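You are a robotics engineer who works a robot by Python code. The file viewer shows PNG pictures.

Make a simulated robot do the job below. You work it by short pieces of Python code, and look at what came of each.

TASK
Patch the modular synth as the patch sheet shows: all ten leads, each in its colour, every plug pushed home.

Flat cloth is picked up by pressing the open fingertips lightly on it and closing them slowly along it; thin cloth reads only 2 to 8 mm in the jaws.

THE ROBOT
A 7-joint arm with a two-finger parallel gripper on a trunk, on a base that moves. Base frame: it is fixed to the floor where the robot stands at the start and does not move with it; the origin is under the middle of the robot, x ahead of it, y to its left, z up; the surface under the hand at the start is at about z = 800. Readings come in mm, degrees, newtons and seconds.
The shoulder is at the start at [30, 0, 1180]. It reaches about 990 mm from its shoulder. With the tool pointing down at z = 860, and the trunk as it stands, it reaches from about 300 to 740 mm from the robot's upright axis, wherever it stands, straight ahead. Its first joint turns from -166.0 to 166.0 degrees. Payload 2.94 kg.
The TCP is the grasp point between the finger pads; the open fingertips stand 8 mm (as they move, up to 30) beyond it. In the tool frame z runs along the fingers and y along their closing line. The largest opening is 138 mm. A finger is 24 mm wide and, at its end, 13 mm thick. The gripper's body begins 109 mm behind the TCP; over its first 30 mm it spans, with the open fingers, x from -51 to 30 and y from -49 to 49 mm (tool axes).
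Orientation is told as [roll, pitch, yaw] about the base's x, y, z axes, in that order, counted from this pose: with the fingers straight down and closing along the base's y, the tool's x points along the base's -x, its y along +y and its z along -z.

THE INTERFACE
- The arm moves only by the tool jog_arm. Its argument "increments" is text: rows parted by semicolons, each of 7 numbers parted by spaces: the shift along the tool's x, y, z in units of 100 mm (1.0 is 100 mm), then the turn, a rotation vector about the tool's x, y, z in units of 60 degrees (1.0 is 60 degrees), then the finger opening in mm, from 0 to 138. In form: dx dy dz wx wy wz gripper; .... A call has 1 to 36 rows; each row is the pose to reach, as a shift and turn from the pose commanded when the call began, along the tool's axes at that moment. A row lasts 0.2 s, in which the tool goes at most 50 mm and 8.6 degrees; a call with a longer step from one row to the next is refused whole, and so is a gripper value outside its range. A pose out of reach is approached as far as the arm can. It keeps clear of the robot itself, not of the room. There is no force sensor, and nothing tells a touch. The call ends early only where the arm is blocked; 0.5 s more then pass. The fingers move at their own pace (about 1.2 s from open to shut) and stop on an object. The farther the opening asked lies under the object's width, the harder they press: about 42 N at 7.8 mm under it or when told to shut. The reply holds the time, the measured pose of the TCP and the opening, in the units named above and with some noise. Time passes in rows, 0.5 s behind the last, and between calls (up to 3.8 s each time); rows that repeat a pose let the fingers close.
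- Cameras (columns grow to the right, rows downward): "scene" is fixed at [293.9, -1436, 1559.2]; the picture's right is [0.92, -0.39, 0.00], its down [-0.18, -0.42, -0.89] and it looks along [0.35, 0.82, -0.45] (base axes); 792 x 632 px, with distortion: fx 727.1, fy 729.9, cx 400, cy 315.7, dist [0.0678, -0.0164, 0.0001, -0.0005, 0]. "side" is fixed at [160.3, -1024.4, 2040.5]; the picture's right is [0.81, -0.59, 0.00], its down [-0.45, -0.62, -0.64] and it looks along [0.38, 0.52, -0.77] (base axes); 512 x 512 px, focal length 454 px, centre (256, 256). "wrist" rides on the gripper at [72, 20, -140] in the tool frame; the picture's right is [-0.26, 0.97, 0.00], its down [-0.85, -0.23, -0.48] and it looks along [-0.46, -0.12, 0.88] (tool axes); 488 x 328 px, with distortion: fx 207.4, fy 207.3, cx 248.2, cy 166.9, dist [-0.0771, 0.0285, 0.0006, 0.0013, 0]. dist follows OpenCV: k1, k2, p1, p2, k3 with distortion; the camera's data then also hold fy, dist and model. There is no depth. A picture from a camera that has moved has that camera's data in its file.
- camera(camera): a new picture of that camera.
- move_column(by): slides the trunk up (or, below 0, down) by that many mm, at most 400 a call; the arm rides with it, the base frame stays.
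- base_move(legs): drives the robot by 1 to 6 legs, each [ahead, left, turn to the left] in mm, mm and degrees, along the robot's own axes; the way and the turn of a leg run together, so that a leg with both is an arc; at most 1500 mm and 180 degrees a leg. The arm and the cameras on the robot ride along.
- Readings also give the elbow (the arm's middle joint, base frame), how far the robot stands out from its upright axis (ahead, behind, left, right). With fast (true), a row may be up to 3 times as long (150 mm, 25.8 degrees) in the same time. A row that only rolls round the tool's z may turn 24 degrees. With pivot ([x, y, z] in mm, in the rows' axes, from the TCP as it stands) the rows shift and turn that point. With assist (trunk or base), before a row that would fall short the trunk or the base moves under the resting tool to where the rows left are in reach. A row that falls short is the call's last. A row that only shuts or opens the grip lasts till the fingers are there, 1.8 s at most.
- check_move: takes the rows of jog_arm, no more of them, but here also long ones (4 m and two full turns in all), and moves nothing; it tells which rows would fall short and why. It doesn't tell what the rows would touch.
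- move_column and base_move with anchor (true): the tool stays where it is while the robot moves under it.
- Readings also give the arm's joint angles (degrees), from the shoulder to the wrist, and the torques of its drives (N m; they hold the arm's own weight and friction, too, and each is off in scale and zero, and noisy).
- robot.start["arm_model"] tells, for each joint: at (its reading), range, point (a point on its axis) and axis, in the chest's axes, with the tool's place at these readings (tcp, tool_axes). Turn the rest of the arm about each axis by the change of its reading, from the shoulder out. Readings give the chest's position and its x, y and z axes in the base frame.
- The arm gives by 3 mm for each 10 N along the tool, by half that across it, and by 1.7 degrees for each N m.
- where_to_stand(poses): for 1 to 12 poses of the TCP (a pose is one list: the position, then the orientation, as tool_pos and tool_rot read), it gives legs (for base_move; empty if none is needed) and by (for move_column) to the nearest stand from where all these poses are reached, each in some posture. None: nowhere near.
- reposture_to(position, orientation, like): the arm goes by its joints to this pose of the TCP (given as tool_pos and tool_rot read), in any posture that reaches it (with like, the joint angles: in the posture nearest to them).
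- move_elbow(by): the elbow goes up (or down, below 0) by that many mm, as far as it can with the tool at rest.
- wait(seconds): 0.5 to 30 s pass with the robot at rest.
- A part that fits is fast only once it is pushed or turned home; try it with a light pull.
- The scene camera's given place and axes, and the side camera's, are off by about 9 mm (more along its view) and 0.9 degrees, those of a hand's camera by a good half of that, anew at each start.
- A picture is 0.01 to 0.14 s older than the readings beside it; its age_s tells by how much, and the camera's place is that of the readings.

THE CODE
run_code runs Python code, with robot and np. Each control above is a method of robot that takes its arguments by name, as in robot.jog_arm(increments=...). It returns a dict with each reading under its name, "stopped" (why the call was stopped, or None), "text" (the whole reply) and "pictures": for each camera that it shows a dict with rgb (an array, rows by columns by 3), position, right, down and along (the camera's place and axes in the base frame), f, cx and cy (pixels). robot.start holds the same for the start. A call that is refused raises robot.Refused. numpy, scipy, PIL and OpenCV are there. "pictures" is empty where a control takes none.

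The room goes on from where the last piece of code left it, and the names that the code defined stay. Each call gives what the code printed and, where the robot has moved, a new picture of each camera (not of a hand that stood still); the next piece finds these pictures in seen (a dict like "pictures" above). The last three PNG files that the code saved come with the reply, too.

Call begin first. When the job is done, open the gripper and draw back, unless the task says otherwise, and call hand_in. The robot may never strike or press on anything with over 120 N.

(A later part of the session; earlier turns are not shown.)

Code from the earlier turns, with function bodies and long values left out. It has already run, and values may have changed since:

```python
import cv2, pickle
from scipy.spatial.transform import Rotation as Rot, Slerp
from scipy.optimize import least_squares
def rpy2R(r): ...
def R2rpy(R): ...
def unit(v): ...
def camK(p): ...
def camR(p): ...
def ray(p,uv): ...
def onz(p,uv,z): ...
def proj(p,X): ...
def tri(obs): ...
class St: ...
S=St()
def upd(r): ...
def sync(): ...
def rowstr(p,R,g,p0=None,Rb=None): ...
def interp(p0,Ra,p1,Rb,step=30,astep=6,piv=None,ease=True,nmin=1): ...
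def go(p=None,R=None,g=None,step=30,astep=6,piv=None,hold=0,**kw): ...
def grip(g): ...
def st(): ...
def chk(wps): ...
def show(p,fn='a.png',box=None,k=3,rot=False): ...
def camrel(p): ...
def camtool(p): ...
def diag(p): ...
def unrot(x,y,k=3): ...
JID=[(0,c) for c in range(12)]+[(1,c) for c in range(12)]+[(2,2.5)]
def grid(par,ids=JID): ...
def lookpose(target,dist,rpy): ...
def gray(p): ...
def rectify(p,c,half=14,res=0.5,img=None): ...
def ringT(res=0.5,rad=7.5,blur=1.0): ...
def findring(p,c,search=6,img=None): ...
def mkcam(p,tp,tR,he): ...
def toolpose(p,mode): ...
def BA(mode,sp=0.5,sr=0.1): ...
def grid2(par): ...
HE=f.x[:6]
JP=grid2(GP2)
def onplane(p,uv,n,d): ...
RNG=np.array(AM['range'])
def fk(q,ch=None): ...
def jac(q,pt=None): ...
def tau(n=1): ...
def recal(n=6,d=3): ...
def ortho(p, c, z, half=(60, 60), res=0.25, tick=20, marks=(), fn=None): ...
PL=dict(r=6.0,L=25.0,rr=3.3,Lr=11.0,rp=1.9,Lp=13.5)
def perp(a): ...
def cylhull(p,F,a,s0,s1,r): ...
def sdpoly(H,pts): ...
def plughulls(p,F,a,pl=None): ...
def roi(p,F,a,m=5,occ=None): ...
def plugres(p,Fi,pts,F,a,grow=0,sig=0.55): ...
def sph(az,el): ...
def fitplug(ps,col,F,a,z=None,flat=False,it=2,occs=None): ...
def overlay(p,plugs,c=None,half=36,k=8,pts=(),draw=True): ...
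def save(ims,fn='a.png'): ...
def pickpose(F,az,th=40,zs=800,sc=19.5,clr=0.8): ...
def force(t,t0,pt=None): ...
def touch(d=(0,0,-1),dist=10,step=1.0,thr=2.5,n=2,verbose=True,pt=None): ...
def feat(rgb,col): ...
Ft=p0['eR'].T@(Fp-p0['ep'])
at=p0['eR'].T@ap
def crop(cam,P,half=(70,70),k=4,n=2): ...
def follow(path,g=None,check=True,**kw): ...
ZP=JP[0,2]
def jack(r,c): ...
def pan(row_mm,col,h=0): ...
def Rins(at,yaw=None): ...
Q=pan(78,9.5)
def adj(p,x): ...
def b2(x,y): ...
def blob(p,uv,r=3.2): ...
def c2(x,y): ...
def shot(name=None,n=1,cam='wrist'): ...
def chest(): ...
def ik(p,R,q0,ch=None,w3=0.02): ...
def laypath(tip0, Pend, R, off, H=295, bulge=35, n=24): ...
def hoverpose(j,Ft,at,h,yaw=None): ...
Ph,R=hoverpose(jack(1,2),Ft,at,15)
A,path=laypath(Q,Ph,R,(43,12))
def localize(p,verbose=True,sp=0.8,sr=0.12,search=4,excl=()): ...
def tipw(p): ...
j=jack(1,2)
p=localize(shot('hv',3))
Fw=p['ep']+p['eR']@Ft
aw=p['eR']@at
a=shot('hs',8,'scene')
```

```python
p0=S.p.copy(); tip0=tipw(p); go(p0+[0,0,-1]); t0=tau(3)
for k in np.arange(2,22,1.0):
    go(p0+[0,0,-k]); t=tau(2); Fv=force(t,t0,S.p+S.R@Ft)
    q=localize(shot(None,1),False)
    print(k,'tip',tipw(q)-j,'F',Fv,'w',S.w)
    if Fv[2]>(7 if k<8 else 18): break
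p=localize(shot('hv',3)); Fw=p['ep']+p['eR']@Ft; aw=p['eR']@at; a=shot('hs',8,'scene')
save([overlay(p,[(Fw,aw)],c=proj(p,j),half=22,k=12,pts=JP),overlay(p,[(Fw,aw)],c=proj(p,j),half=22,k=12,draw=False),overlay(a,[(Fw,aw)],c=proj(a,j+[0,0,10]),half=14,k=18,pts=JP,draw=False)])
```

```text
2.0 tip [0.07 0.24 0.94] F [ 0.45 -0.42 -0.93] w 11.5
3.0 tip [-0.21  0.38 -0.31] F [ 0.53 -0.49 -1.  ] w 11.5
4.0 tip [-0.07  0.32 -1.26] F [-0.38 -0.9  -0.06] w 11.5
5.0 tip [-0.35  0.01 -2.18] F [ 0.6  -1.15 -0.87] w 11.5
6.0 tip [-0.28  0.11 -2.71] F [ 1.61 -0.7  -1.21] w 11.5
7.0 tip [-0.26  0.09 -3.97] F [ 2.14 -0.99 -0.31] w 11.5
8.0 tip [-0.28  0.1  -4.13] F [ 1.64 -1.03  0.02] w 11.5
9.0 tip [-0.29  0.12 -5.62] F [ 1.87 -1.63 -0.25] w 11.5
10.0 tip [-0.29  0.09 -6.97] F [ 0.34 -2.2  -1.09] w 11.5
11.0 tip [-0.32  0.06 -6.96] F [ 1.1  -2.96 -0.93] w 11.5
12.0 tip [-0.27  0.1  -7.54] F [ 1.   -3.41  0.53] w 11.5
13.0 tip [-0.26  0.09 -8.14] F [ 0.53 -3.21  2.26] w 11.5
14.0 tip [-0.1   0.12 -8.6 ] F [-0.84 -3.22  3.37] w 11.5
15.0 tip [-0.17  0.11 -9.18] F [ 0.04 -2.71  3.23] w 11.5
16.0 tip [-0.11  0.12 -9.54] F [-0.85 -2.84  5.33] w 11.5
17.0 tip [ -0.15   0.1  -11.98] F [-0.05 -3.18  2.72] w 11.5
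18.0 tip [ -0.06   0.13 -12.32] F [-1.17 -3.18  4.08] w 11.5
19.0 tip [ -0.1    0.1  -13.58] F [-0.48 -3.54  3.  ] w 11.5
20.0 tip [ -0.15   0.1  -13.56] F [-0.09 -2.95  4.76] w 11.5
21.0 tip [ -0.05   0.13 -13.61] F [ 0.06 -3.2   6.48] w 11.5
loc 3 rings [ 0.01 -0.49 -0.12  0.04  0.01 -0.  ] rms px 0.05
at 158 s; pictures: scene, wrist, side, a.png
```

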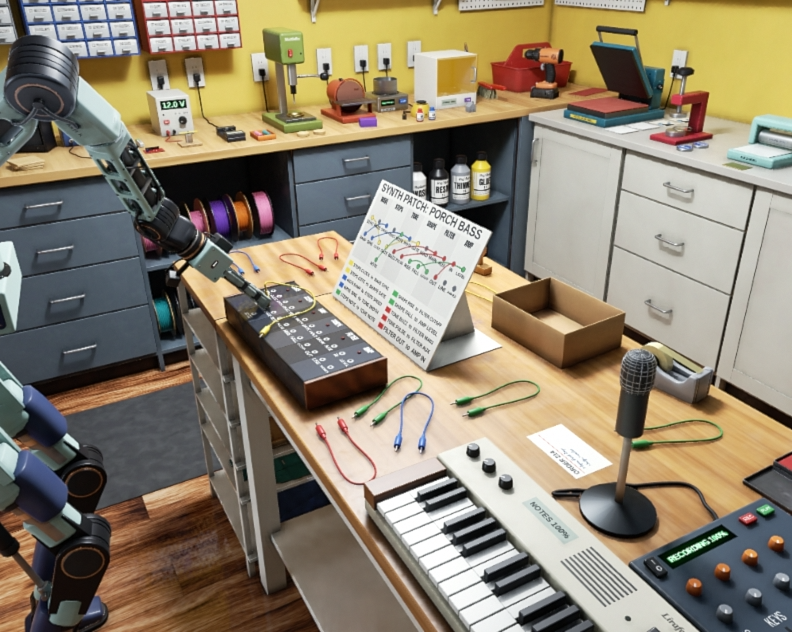

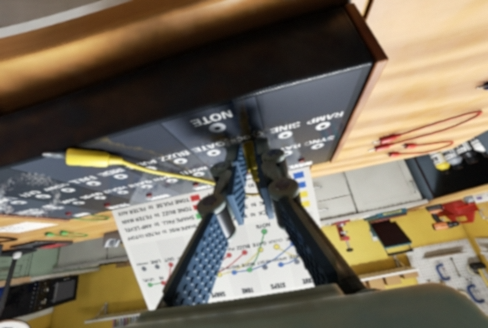

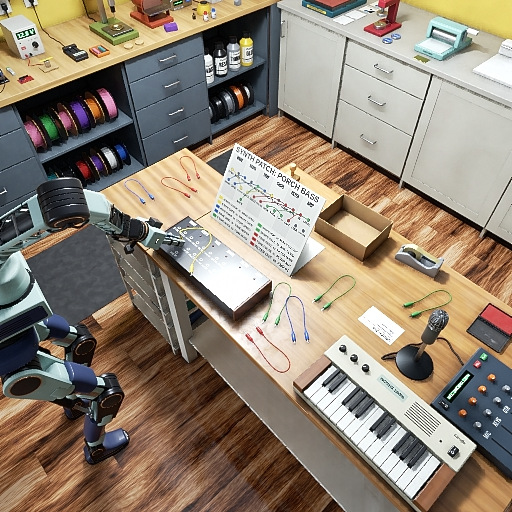

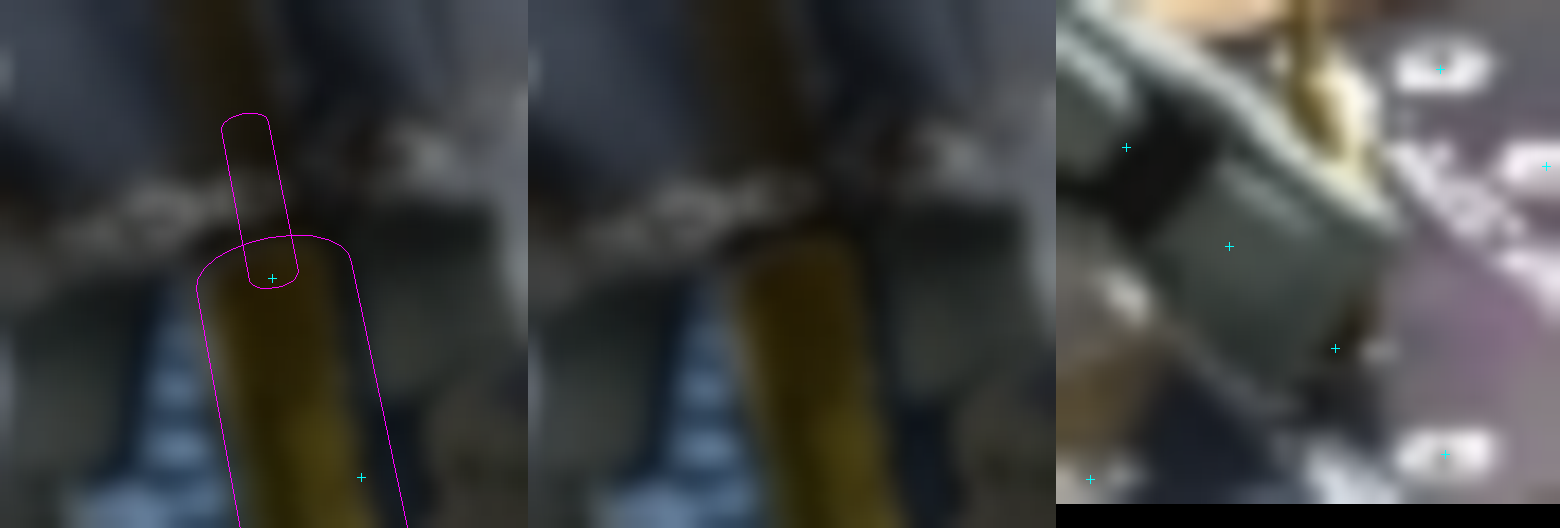

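```python
for k in (22.5,24,25.5):
    go(p0+[0,0,-k]); t=tau(2); Fv=force(t,t0,S.p+S.R@Ft); q=localize(shot(None,1),False)
    print(k,'tip',tipw(q)-j,'F',Fv,'w',S.w)
go(p0+[0,0,-17.5]); q=localize(shot(None,1),False); print(tipw(q)-j)
grip(22); go(S.p-S.R[:,2]*25+[0,0,3],step=8); p=localize(shot('in1',3)); 
go(S.p-S.R[:,2]*50+[0,0,40],step=15); p2=localize(shot('in2',3)); st()
dn=np.array([0,0,-1.])
save([overlay(p,[(j,dn)],half=30,k=9),overlay(p,[(j,dn)],half=30,k=9,draw=False),overlay(shot(None,6,'scene'),[(j,dn)],half=18,k=15)])
save([crop('scene',pan(40,5.5),(100,75),6)],'b.png')
```

```text
22.5 tip [ -0.01   0.13 -13.64] F [-1.23 -3.39  9.73] w 11.5
24 tip [  0.11   0.12 -13.6 ] F [-0.71 -3.08 12.4 ] w 11.5
25.5 tip [  0.22   0.12 -13.63] F [-0.56 -3.58 14.12] w 11.5
[  0.18   0.15 -13.67]
loc 5 rings [-0.09 -0.39  0.55  0.04  0.    0.13] rms px 0.12
loc 9 rings [ 0.19 -0.14 -0.31 -0.   -0.07  0.07] rms px 0.03
cmd [494.3  -18.45 989.29] [ -0.   -40.06   9.04] meas [495.5 -19.2 990.3] [ -0.3 -40.3   9.2] w 21.4 q [-115.9  -27.8 -119.   141.8   30.9  -17.9  -56.7] elb [138.0, -154.1, 1476.3] t 164.7
at 165 s; pictures: scene, wrist, side, a.png, b.png
```

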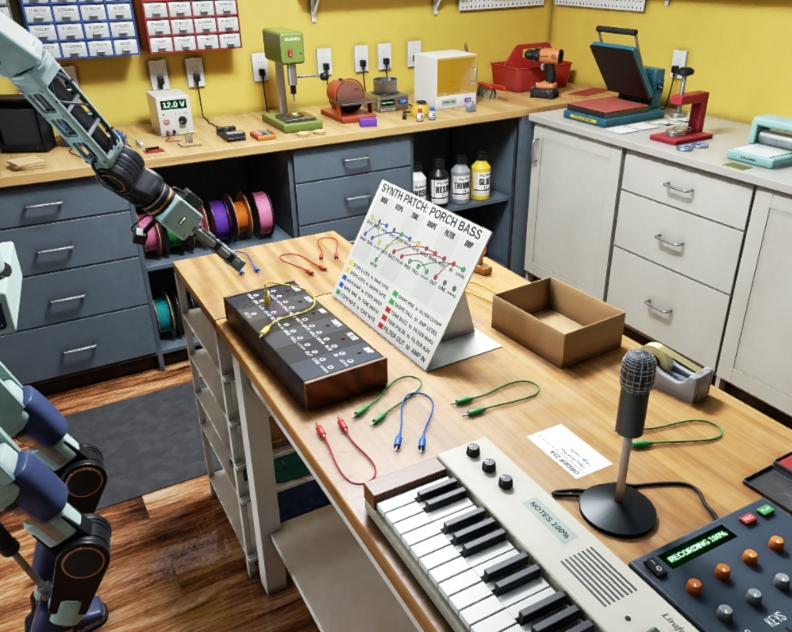

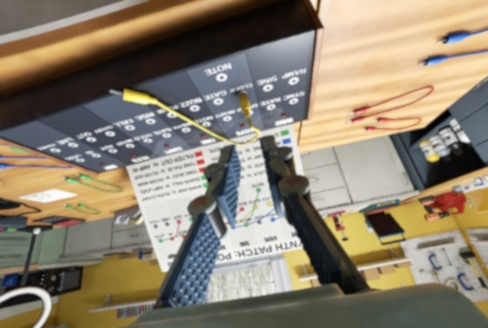

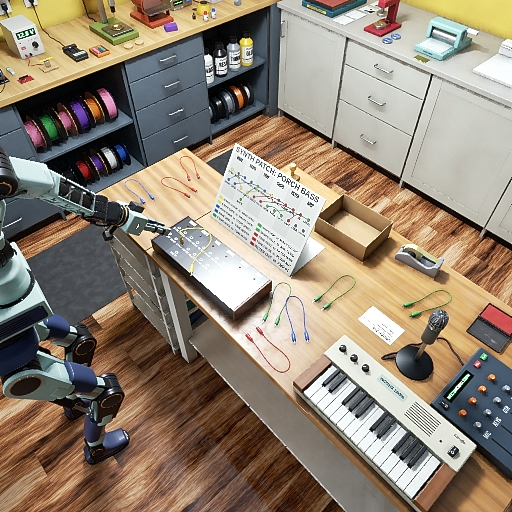

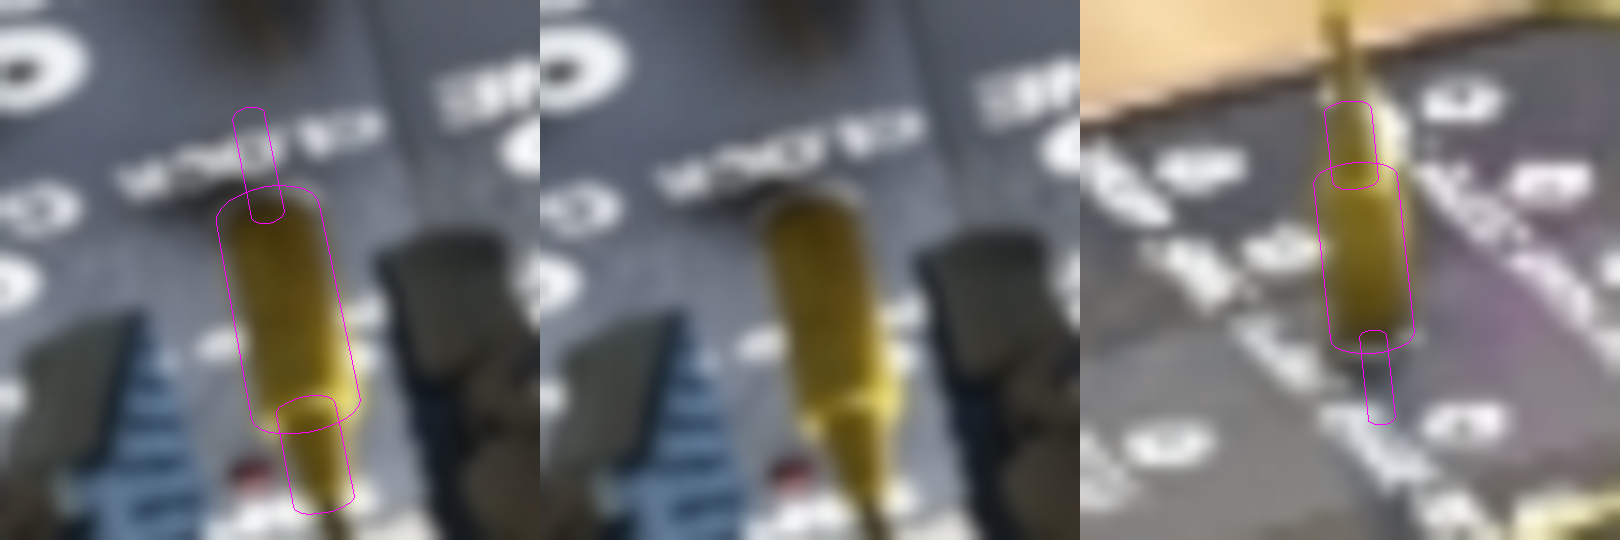

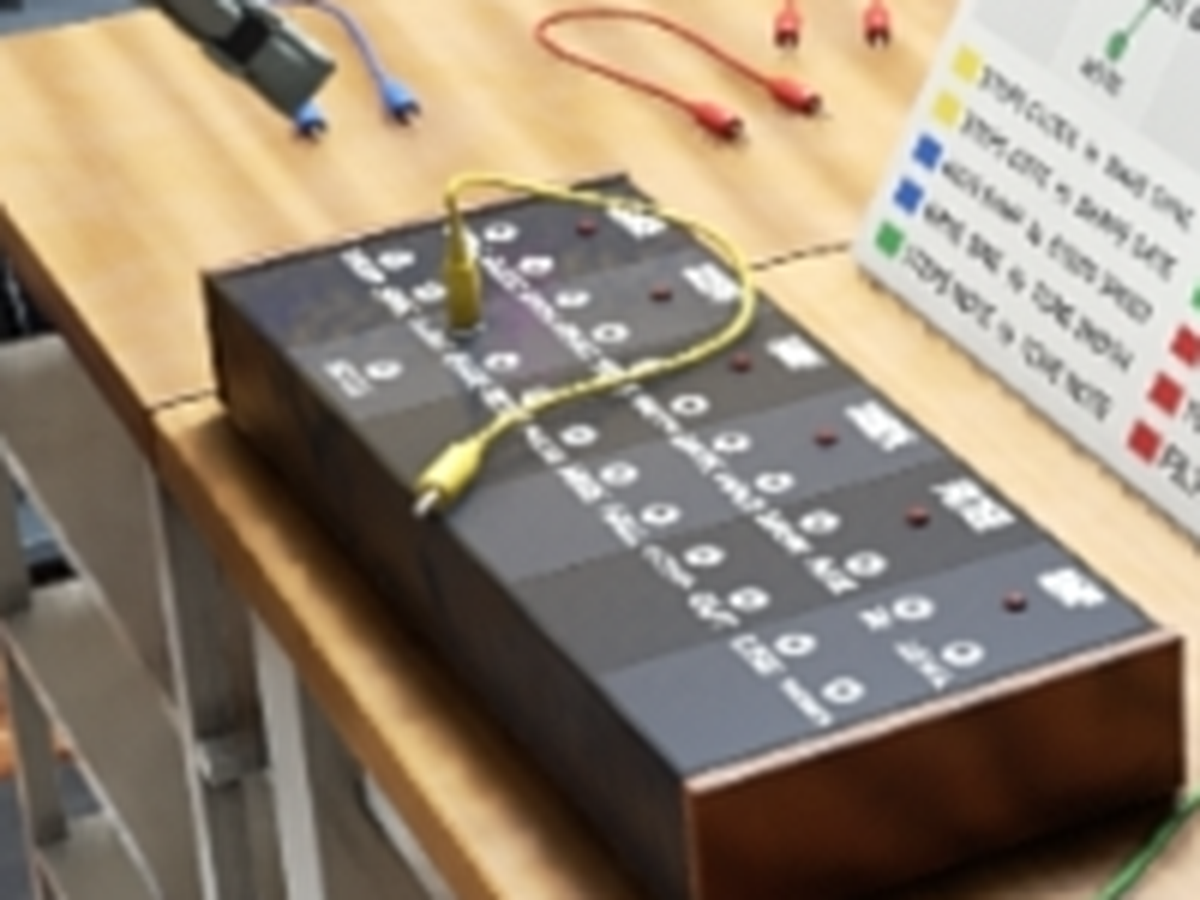

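```python
def repost(p,R,like):
    R=np.array(R,float); R=rpy2R(R) if R.shape==(3,) else R
    r=robot.reposture_to(position=[float(x) for x in p],orientation=[float(x) for x in R2rpy(R)],like=[float(x) for x in like])
    upd(r); S.p=np.array(p,float); S.R=R
    if r['stopped'] or np.linalg.norm(S.mp-S.p)>5: print(r['text']); sync()
    st()
go([520,-60,1120],[0,-10,9])
P=np.array([520,-100,1120.]); q,e=ik(P,[0,0,9],[10,20,0,100,0,60,0]); print(q,e)
repost(P,[0,0,9],q)
go([570,-130,950],[0,0,30],g=80); p=localize(shot('f1',3)); st()
ortho(p,(570,-90),ZP+6,(100,140),0.25,20,fn='a.png');
```

```text
[ 11.56  21.25   0.    90.32  -0.    68.42 -20.55] 6.427122493793989e-13
cmd [ 520. -100. 1120.] [0. 0. 9.] meas [ 520.1 -100.5 1120.2] [-0.1  0.1  9. ] w 21.5 q [ 11.2  21.3  -0.3  90.3   0.   68.4 -20.6] elb [187.8, -31.2, 1488.6] t 172.0
loc 14 rings [ 0.58 -0.06  0.06 -0.02 -0.04 -0.05] rms px 0.06
cmd [ 570. -130.  950.] [ 0.  0. 30.] meas [ 569.9 -128.7  949.7] [-0.1  0.  29.9] w 79.6 q [ 15.8  40.9   3.3  88.1  -2.8  51.  -41.4] elb [280.7, -69.8, 1416.5] t 173.7
at 174 s; pictures: scene, wrist, side, a.png
```

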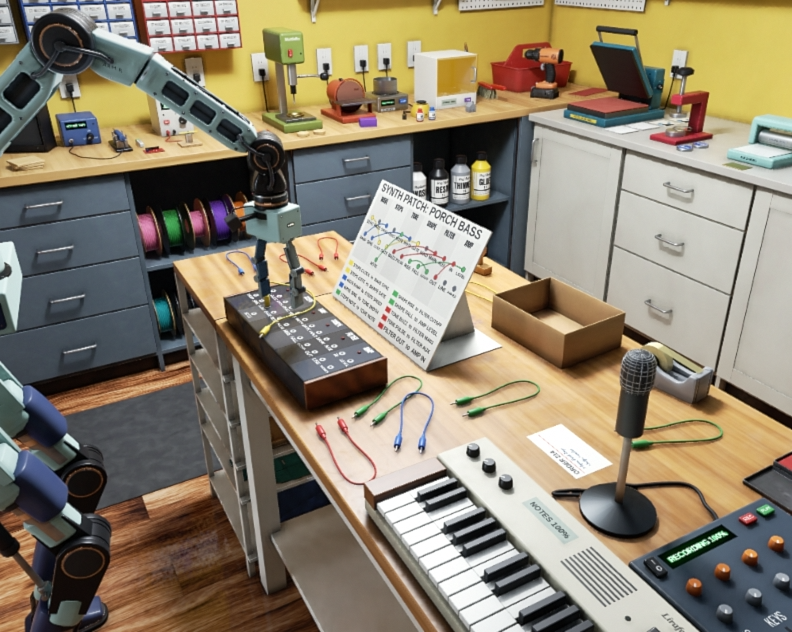

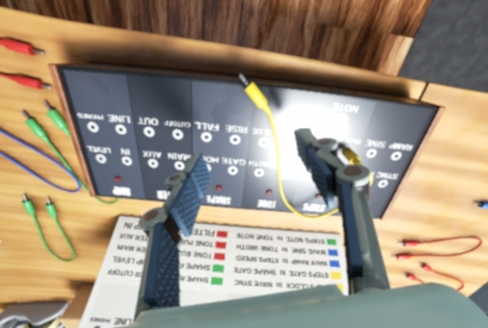

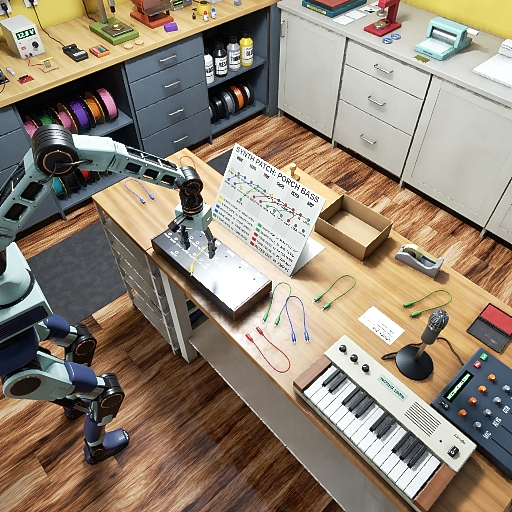

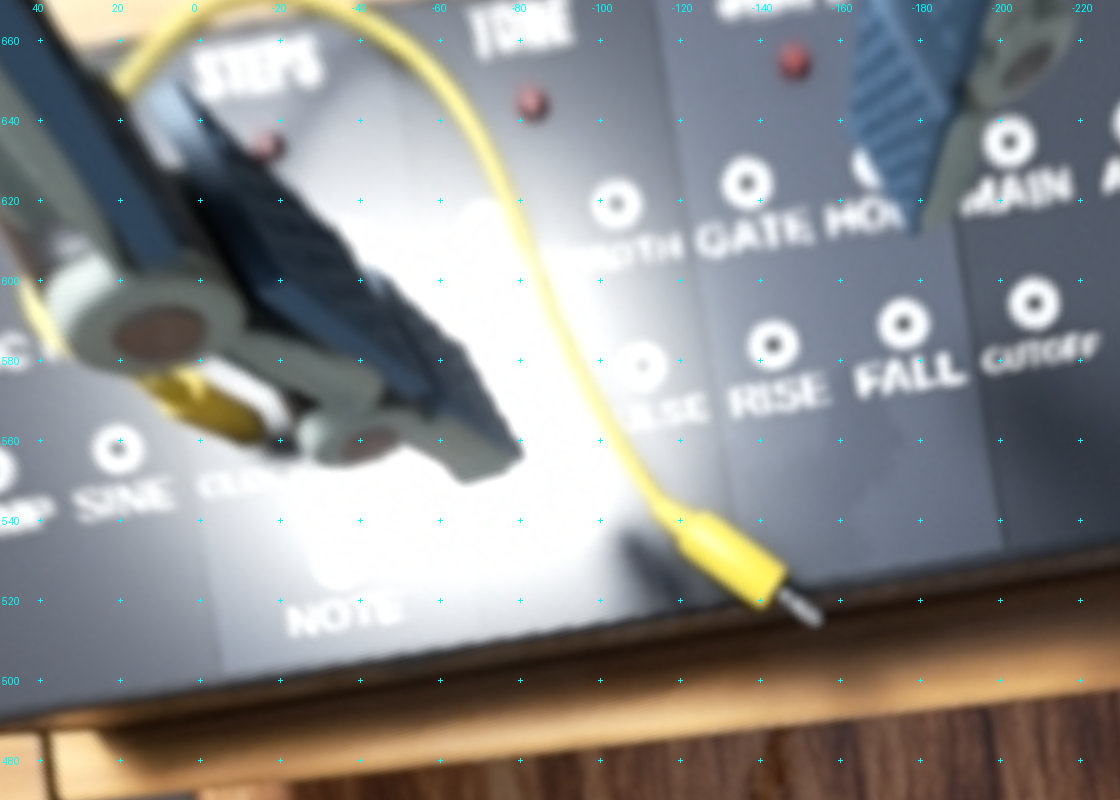

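```python
F,a,inf=fitplug([p],'y',(523,-143,ZP+6),sph(-127,0),z=ZP+5,flat=True); print(F,inf)
go([560,-150,930],[0,-25,30]); pb=localize(shot('f2',3))
F2,a2,inf2=fitplug([p,pb],'y',F,a); print(F2,inf2)
P,R=pickpose(F,inf['az'],45,ZP,sc=20); print(P,chk([(P+[0,0,80],R),(P,R)]))
go(P+[0,0,80],R,g=30); go(P+[0,0,20]); st()
pc=localize(shot('f3',3)); F3,a3,inf3=fitplug([p,pb,pc],'y',F,a); print(F3,inf3)
save([overlay(x,[(F3,a3)],half=28,k=9) for x in (p,pb,pc)])
```

```text
[ 522.98 -143.04  862.31] {'rms': 0.119, 'grow': 0.45, 'az': -126.6, 'el': 0.0}
loc 18 rings [-0.43 -0.63  0.32  0.   -0.01 -0.06] rms px 0.04
[ 522.33 -141.75  871.82] {'rms': 0.166, 'grow': -0.14, 'az': -129.6, 'el': 17.6}
[ 541.1  -118.64  885.48] every row is in reach
cmd [ 541.1  -118.64  905.48] [ 0.  45.  53.4] meas [ 540.8 -120.   902.9] [-0.2 45.1 53.1] w 29.6 q [ -7.2  63.6  -7.3  66.9 -27.2  81.9 -39.2] elb [364.0, 38.2, 1297.2] t 179.0
loc 14 rings [ 0.68  0.34 -0.16 -0.11 -0.06 -0.05] rms px 0.11
[ 522.65 -142.    870.88] {'rms': 0.193, 'grow': -0.37, 'az': -128.8, 'el': 15.1}
at 179 s; pictures: scene, wrist, side, a.png
```

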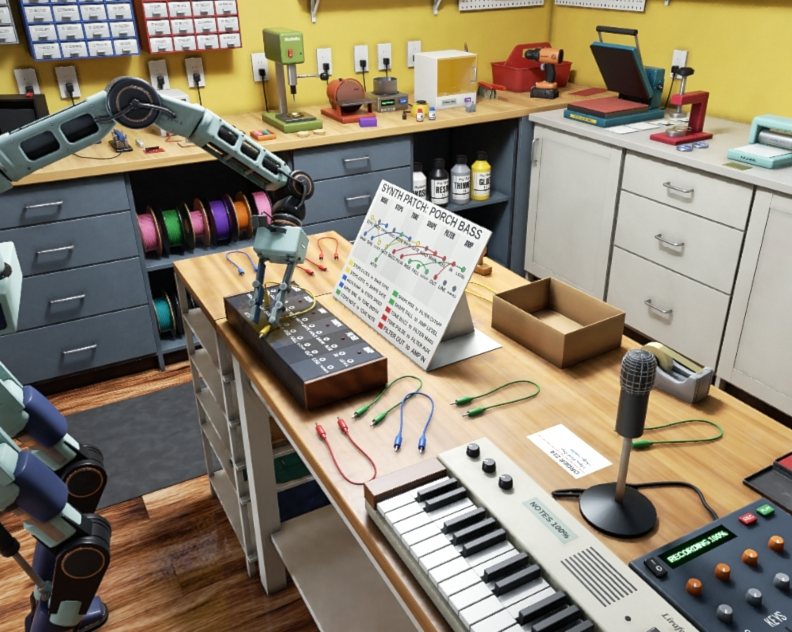

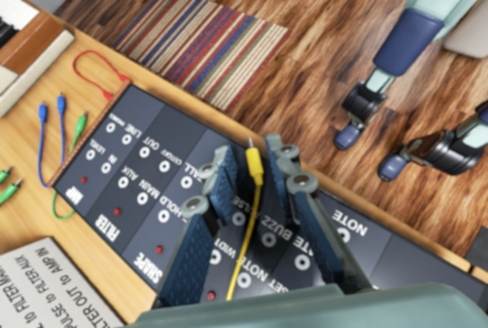

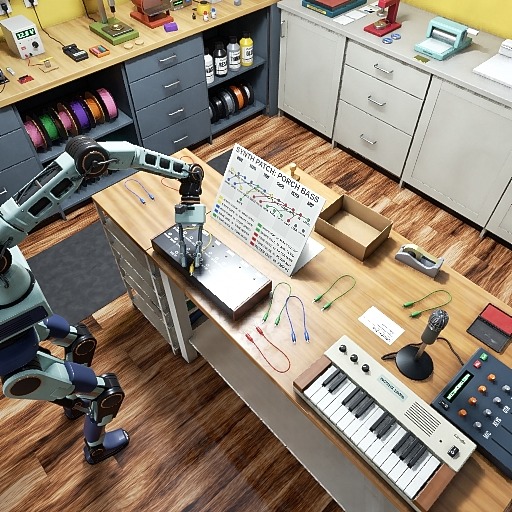

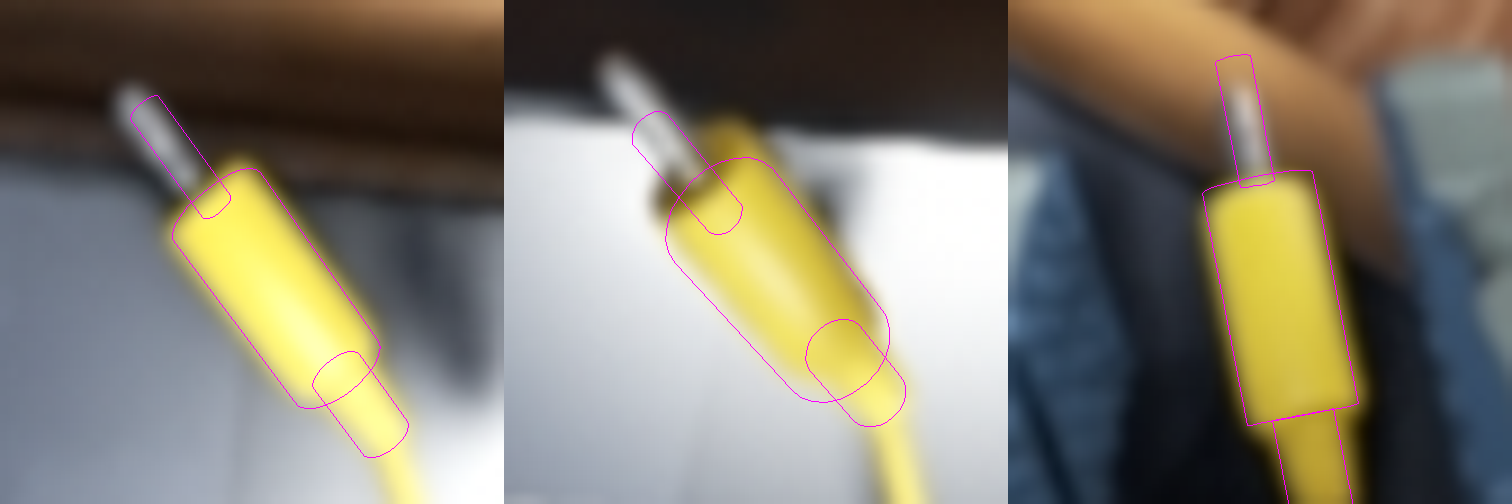

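```python
def ov2uv(c,xy,half,k): return np.array([int(c[0])-half,int(c[1])-half])+(np.array(xy)+.5)/k-.5
cs=[proj(x,F3-a3*8) for x in (p,pb,pc)]
print(tri([(x,ov2uv(c,xy,28,9)) for x,c,xy in zip((p,pb,pc),cs,[(127,95),(108,62),(233,85)])]))
Ff,af,inf=fitplug([p,pc],'y',F,a,z=ZP+6,flat=True); print(Ff,inf,Ff+af*13)
save([overlay(x,[(Ff,af)],half=28,k=9) for x in (p,pb,pc)])
```

```text
(array([ 514.23, -154.33,  863.7 ]), [[0.2, -0.3], [0.1, 0.0], [-0.3, 0.1]])
[ 522.9  -143.77  863.31] {'rms': 0.204, 'grow': -0.01, 'az': -125.8, 'el': 0.0} [ 515.29 -154.31  863.31]
at 179 s; pictures: a.png
```

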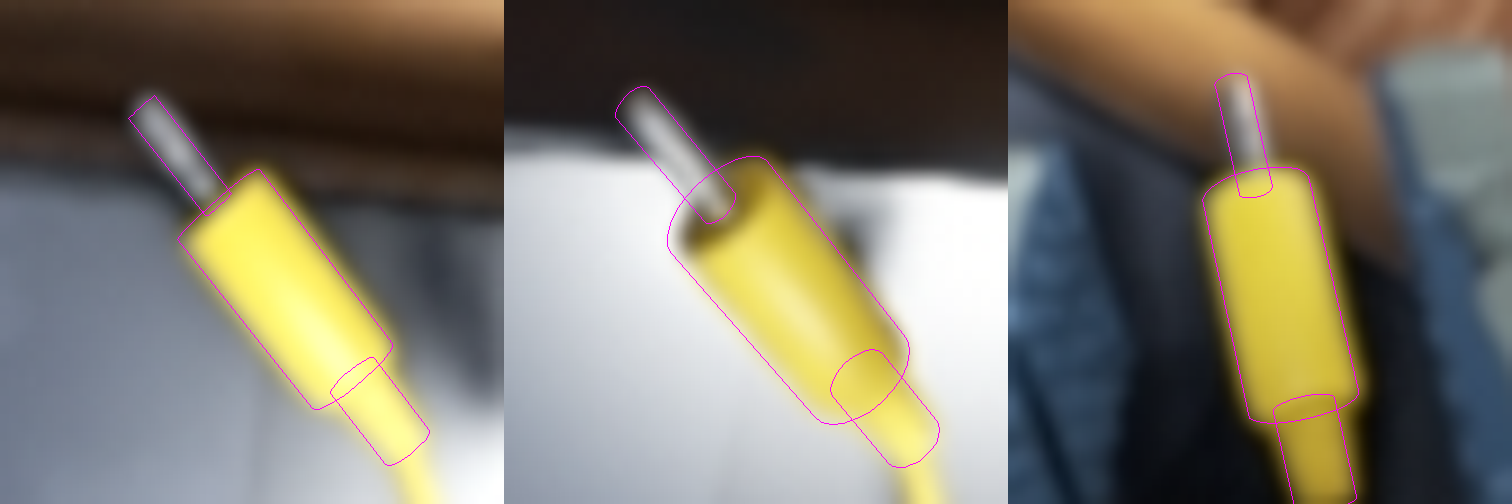

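```python
_feat2=feat
def feat(rgb,col):
    if col=='Y':
        f=rgb.astype(np.float32); return np.clip(((f[...,1]-f[...,2])/(f.sum(2)+60)-0.03)/0.12,0,1)
    return _feat2(rgb,col)
def descend_touch(P,R,g=22,maxd=10,verbose=False):
    go(P+[0,0,6],R,g=g,step=8)
    ok,f=touch(dist=maxd,verbose=verbose,thr=2.0)
    zc=S.p[2]+min(f,6)*0.3 if ok else S.p[2]
    print('touch',ok,round(f,1),'z-P',round(zc-P[2],1))
    if ok: go([S.p[0],S.p[1],zc])
    return ok
def closeon():
    grip(14); grip(0); upd(robot.wait(seconds=0.5)); print('width',S.w)
def intool(p,F,a):
    Ft=p['eR'].T@(F-p['ep']); at=p['eR'].T@a
    c=Ft-at*18; raw=(Ft.copy(),at.copy()); at[1]=0; at=unit(at); c[1]=0.25; Ft=c+at*18
    print('in tool',Ft,at,'theta %.1f'%np.degrees(np.arctan2(at[0],at[2])),'raw',*raw); return Ft,at
F=np.array([522.5,-143.6,ZP+6]); az=-127
P,R=pickpose(F,az,45,ZP,sc=20.5); P=P+(S.p-pc['ep'])
descend_touch(P,R)
p0=localize(shot('pre',3)); Fp,ap,inf=fitplug([p0],'Y',F,sph(az,0),z=ZP+6,flat=True); print(Fp,inf)
Ft,at=intool(p0,Fp,ap)
closeon(); p1=shot('post',3)
go(S.p+[0,0,30],step=10); p2=shot('lift',3)
def held(p): return [(p['ep']+p['eR']@Ft,p['eR']@at)]
save([overlay(p0,[(Fp,ap)],half=28,k=9),overlay(p1,held(p1),half=28,k=9),overlay(p2,held(p2),half=28,k=9)])
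```

```text
touch True 2.7 z-P -0.2
loc 15 rings [ 0.42  0.23  0.1  -0.15 -0.06  0.11] rms px 0.09
[ 522.81 -142.9   863.31] {'rms': 0.136, 'grow': 2.06, 'az': -127.0, 'el': 0.0}
in tool [ 5.07  0.25 37.91] [0.7  0.   0.71] theta 44.8 raw [ 5.07  0.44 37.91] [0.7  0.   0.71]
width 11.4
at 190 s; pictures: scene, wrist, side, a.png
```

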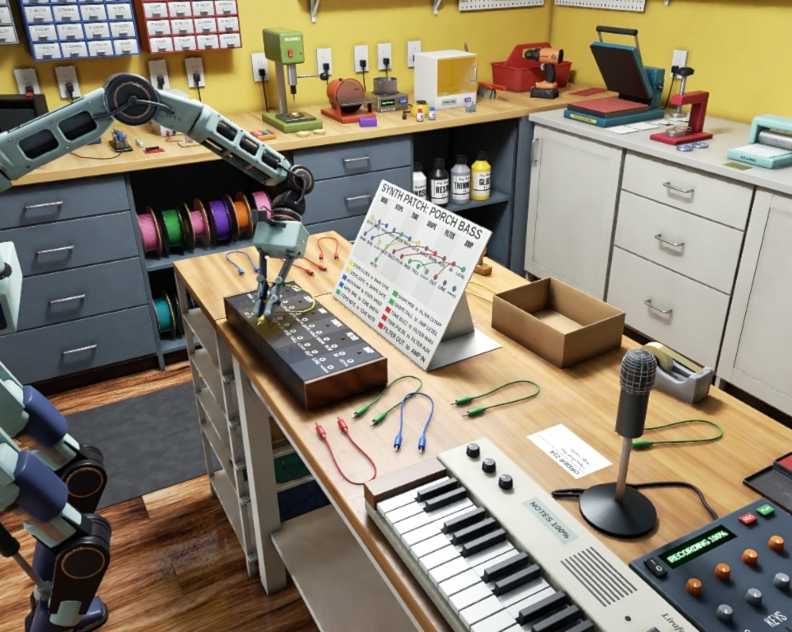

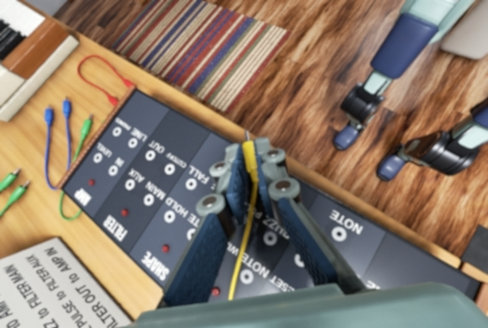

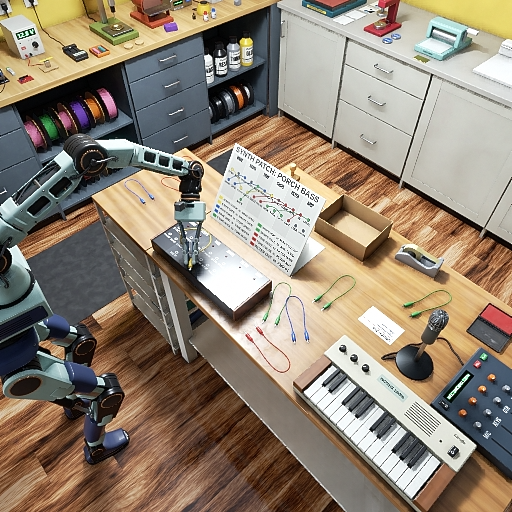

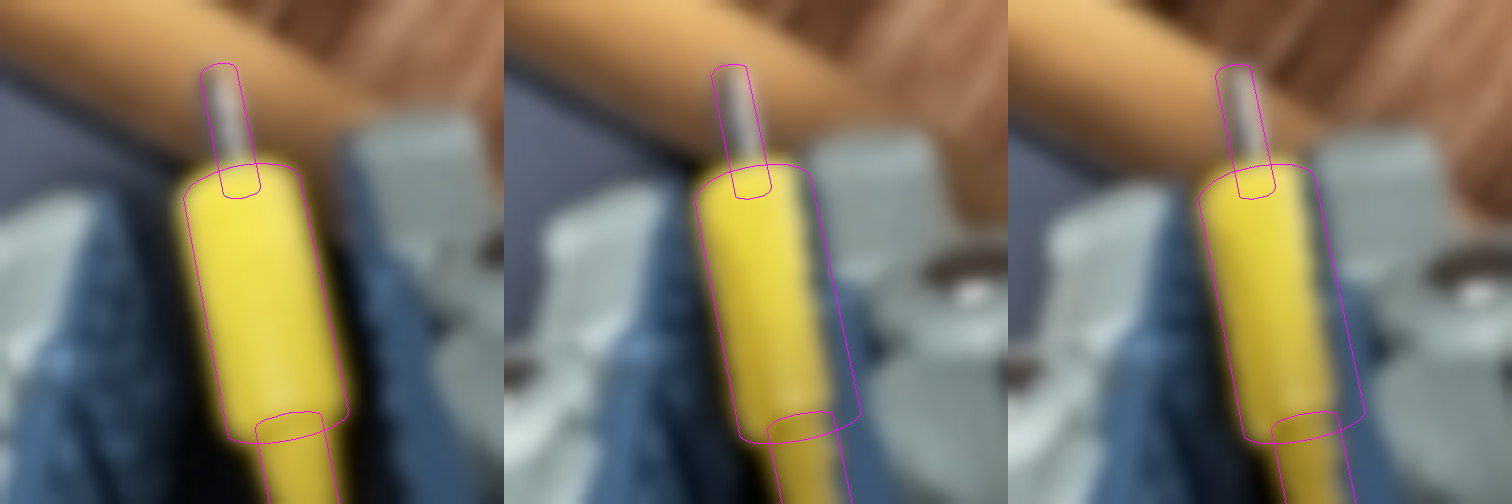

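```python
Ft[1]=0.45
def goF(Fw,R,**kw):
    R=np.array(R,float); R=rpy2R(R) if R.shape==(3,) else R
    return go(np.array(Fw,float)-R@Ft,R,piv=Ft,**kw)
j=jack(0,0); R=Rins(at)
goF([540,-110,970],[0,20,45],step=15,astep=4)
goF([590,0,1050],[0,-30,20],step=15,astep=4); im1=crop('scene',pan(20,2,80),(80,80),4)
goF([640,100,1000],R,step=15,astep=4); im2=crop('scene',pan(20,2,80),(80,80),4)
goF(j+[25,10,50],R,step=12); goF(j+[0,0,13.5+12],R,step=8); im3=crop('scene',pan(20,2,80),(80,80),4); st()
save([im1,im2,im3])
```

```text
cmd [572.84  61.09 913.28] [  0.   -44.82   9.04] meas [571.7  62.  913. ] [  0.3 -44.8   8.8] w 11.4 q [ 19.6  39.5  27.2 130.4  13.3 -32.  -28. ] elb [273.0, -70.9, 1424.3] t 200.9
at 201 s; pictures: scene, wrist, side, a.png
```

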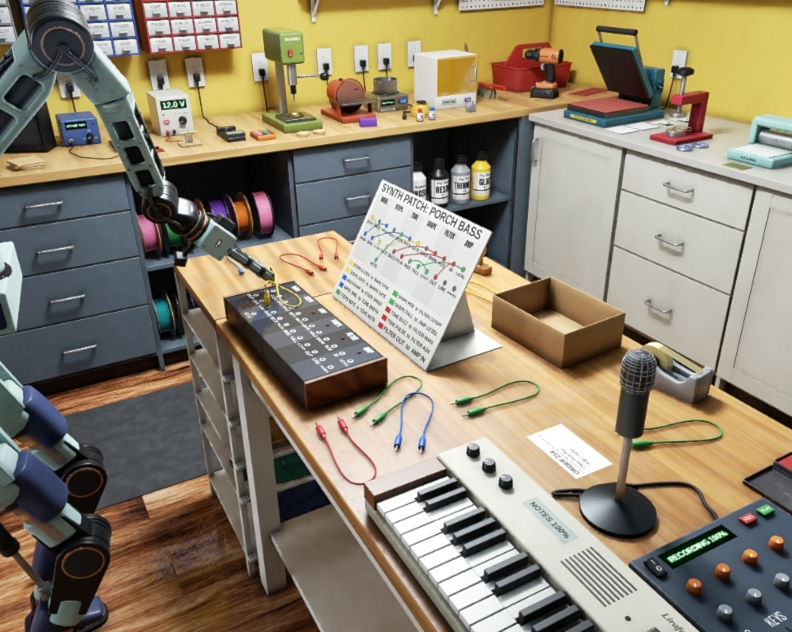

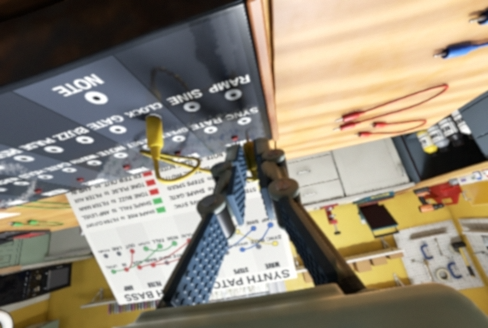

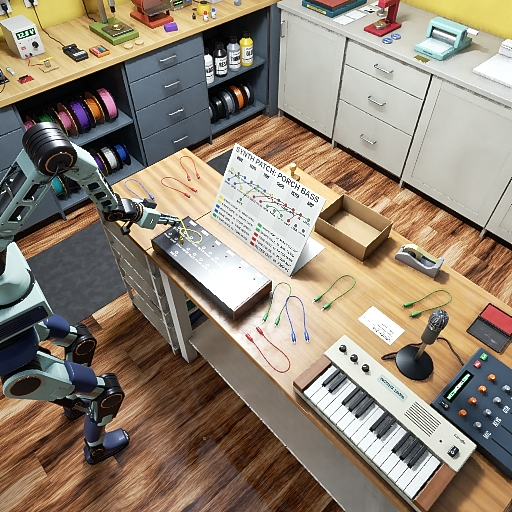

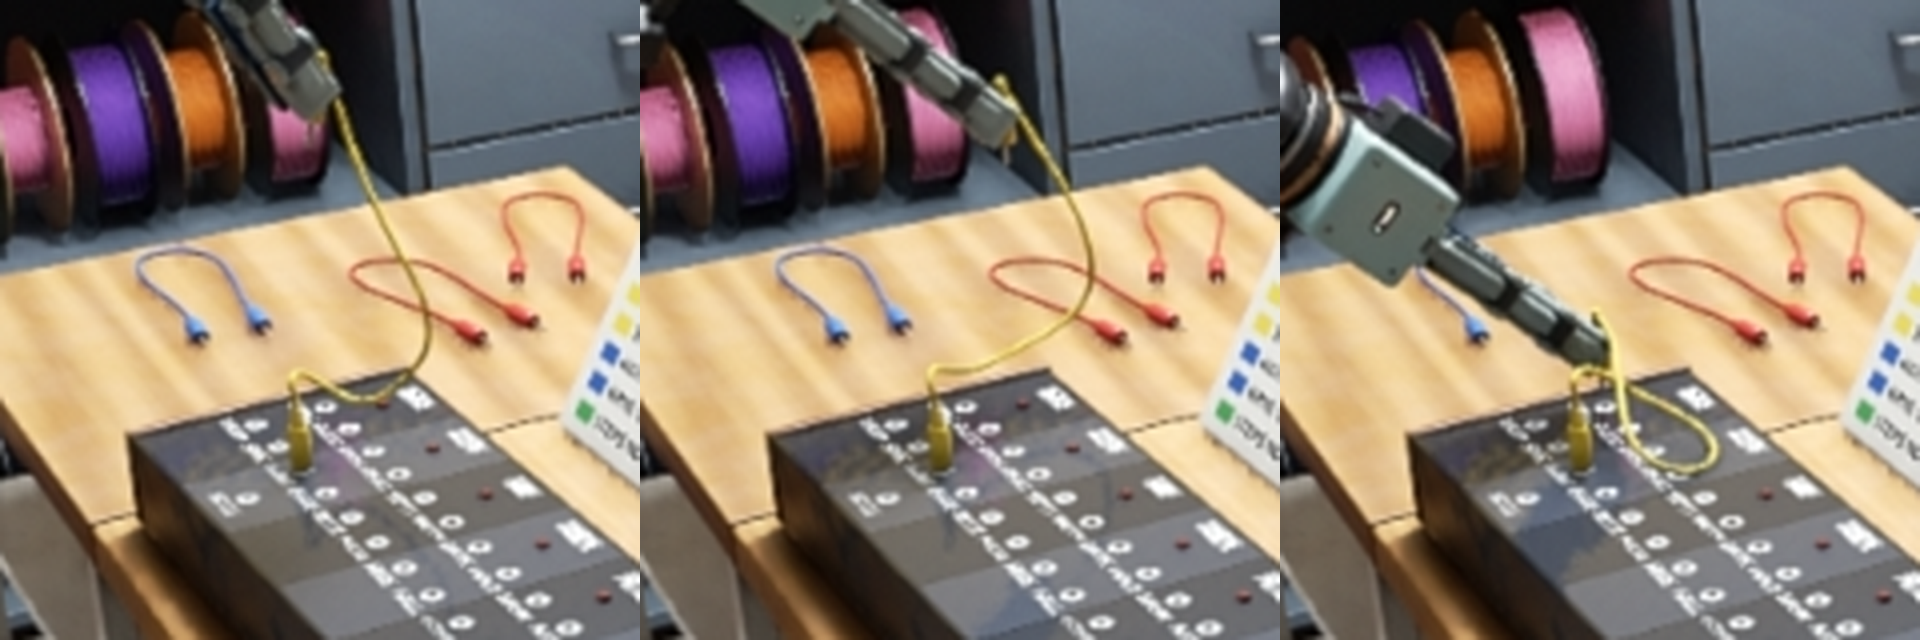

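```python
def view2(P=None,k=5):
    P=pan(20,2,40) if P is None else P
    return [crop('scene',P,(60,55),k),crop('side',P,(43,39),7)]
goF(j+[0,50,120],Rins(at,9),step=12)
goF(j+[0,70,120],Rins(at,100),step=12,astep=5); v1=view2()
goF(j+[0,10,40],Rins(at,100),step=12); v2=view2(); st()
save(v1,'a.png'); save(v2,'b.png')
```

```text
cmd [600.06  52.47 927.78] [  0.   -44.82 100.  ] meas [599.7  51.9 929. ] [  0.2 -44.9  99.6] w 11.4 q [ 45.   81.1  69.4  70.2 -26.9  70.8 -93.4] elb [308.8, -229.5, 1207.0] t 209.7
at 210 s; pictures: scene, wrist, side, a.png, b.png
```

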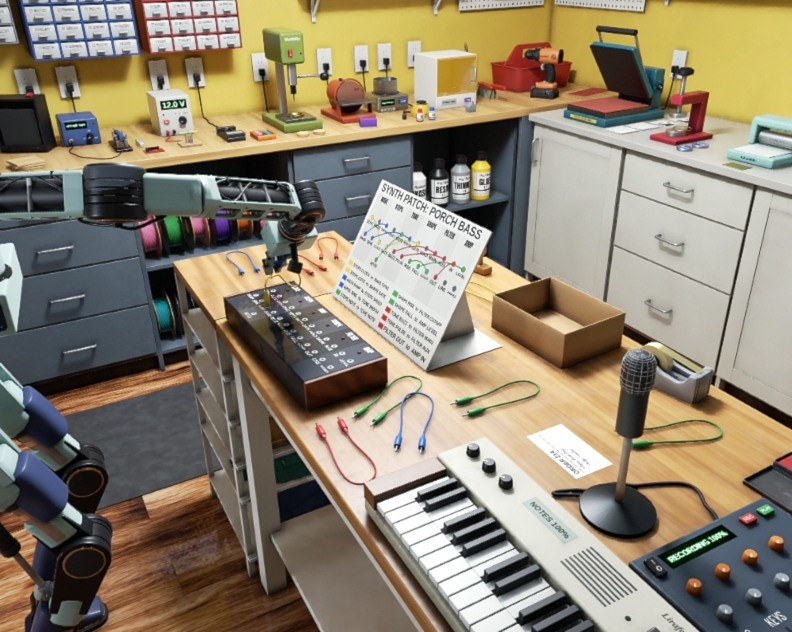

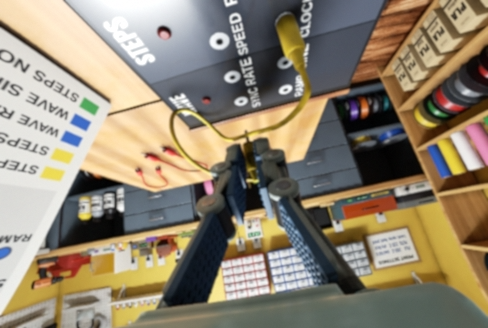

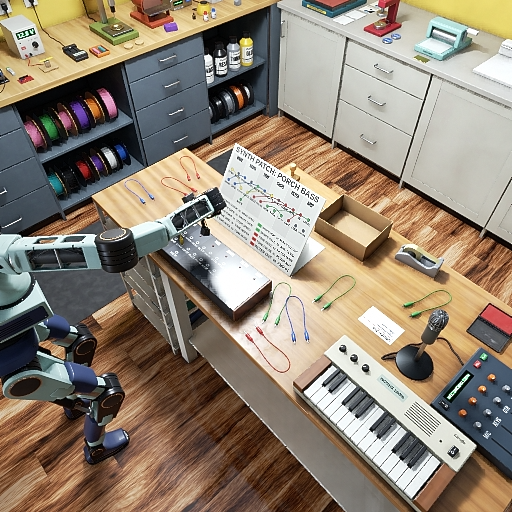

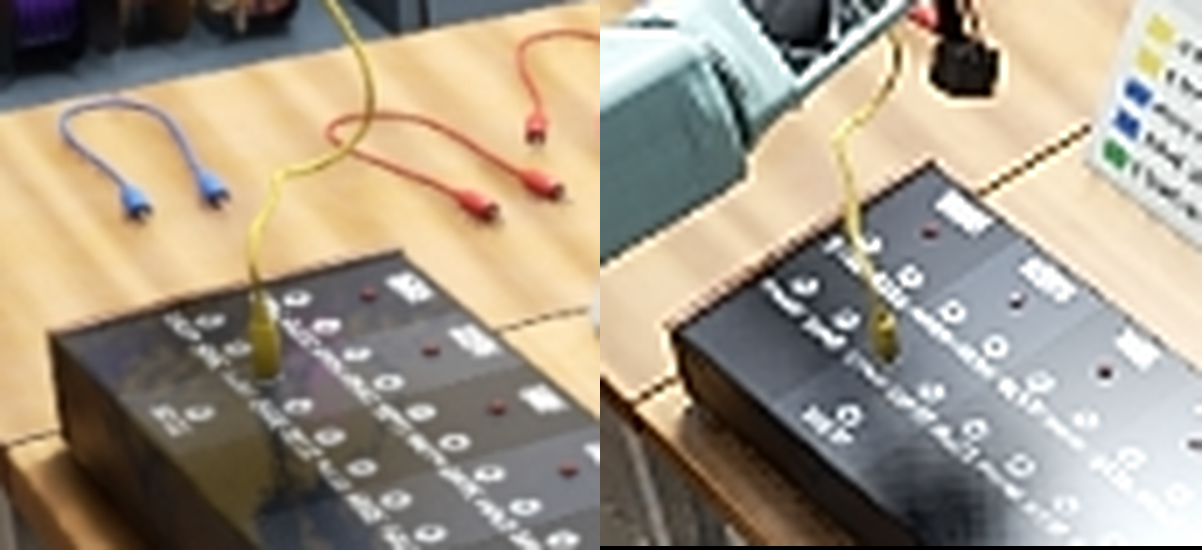

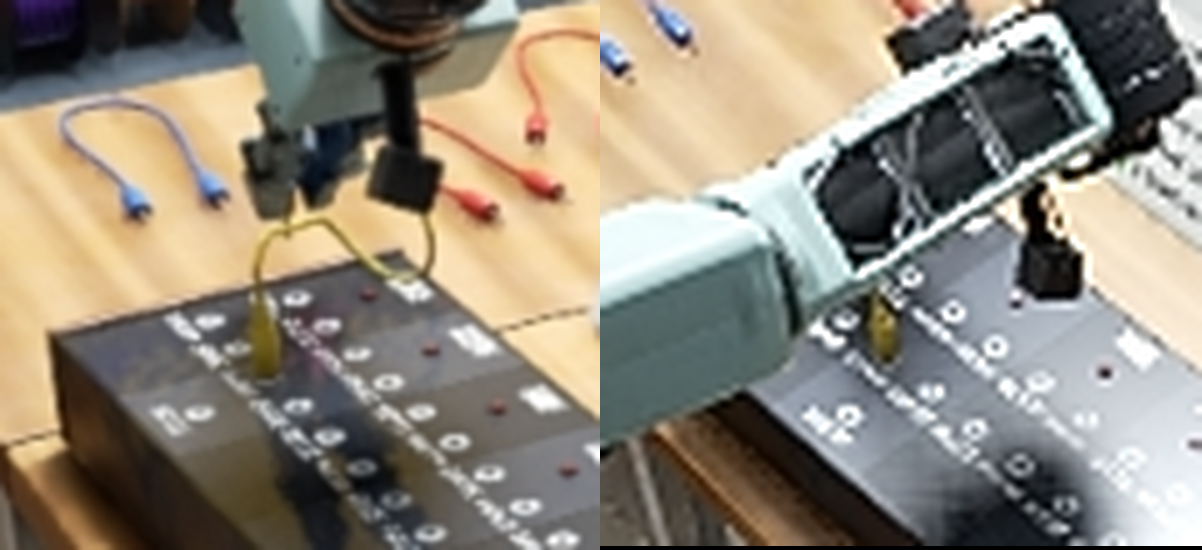

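```python
ims=[];ims2=[]
goF(j+[0,25,75],Rins(at,100),step=12)
for yw in (65,45,30):
    goF(j+[0,25,75],Rins(at,yw),step=12,astep=5); goF(j+[0,3,30],Rins(at,yw),step=12); v=view2(k=5); ims.append(v[0]); ims2.append(cv2.resize(shot()['rgb'][40:240,120:360][::-1,::-1],None,fx=2.5,fy=2.5,interpolation=cv2.INTER_CUBIC))
    if yw!=30: goF(j+[0,25,75],Rins(at,yw),step=12)
save(ims,'a.png'); save(ims2,'b.png'); st()
```

```text
cmd [575.81  56.21 917.78] [  0.   -44.82  30.  ] meas [577.2  54.9 917.3] [  0.  -44.6  30.1] w 11.4 q [ 42.9  46.7  42.6 125.3 -10.6 -15.9 -38.6] elb [253.2, -172.1, 1394.9] t 222.5
at 223 s; pictures: scene, wrist, side, a.png, b.png
```

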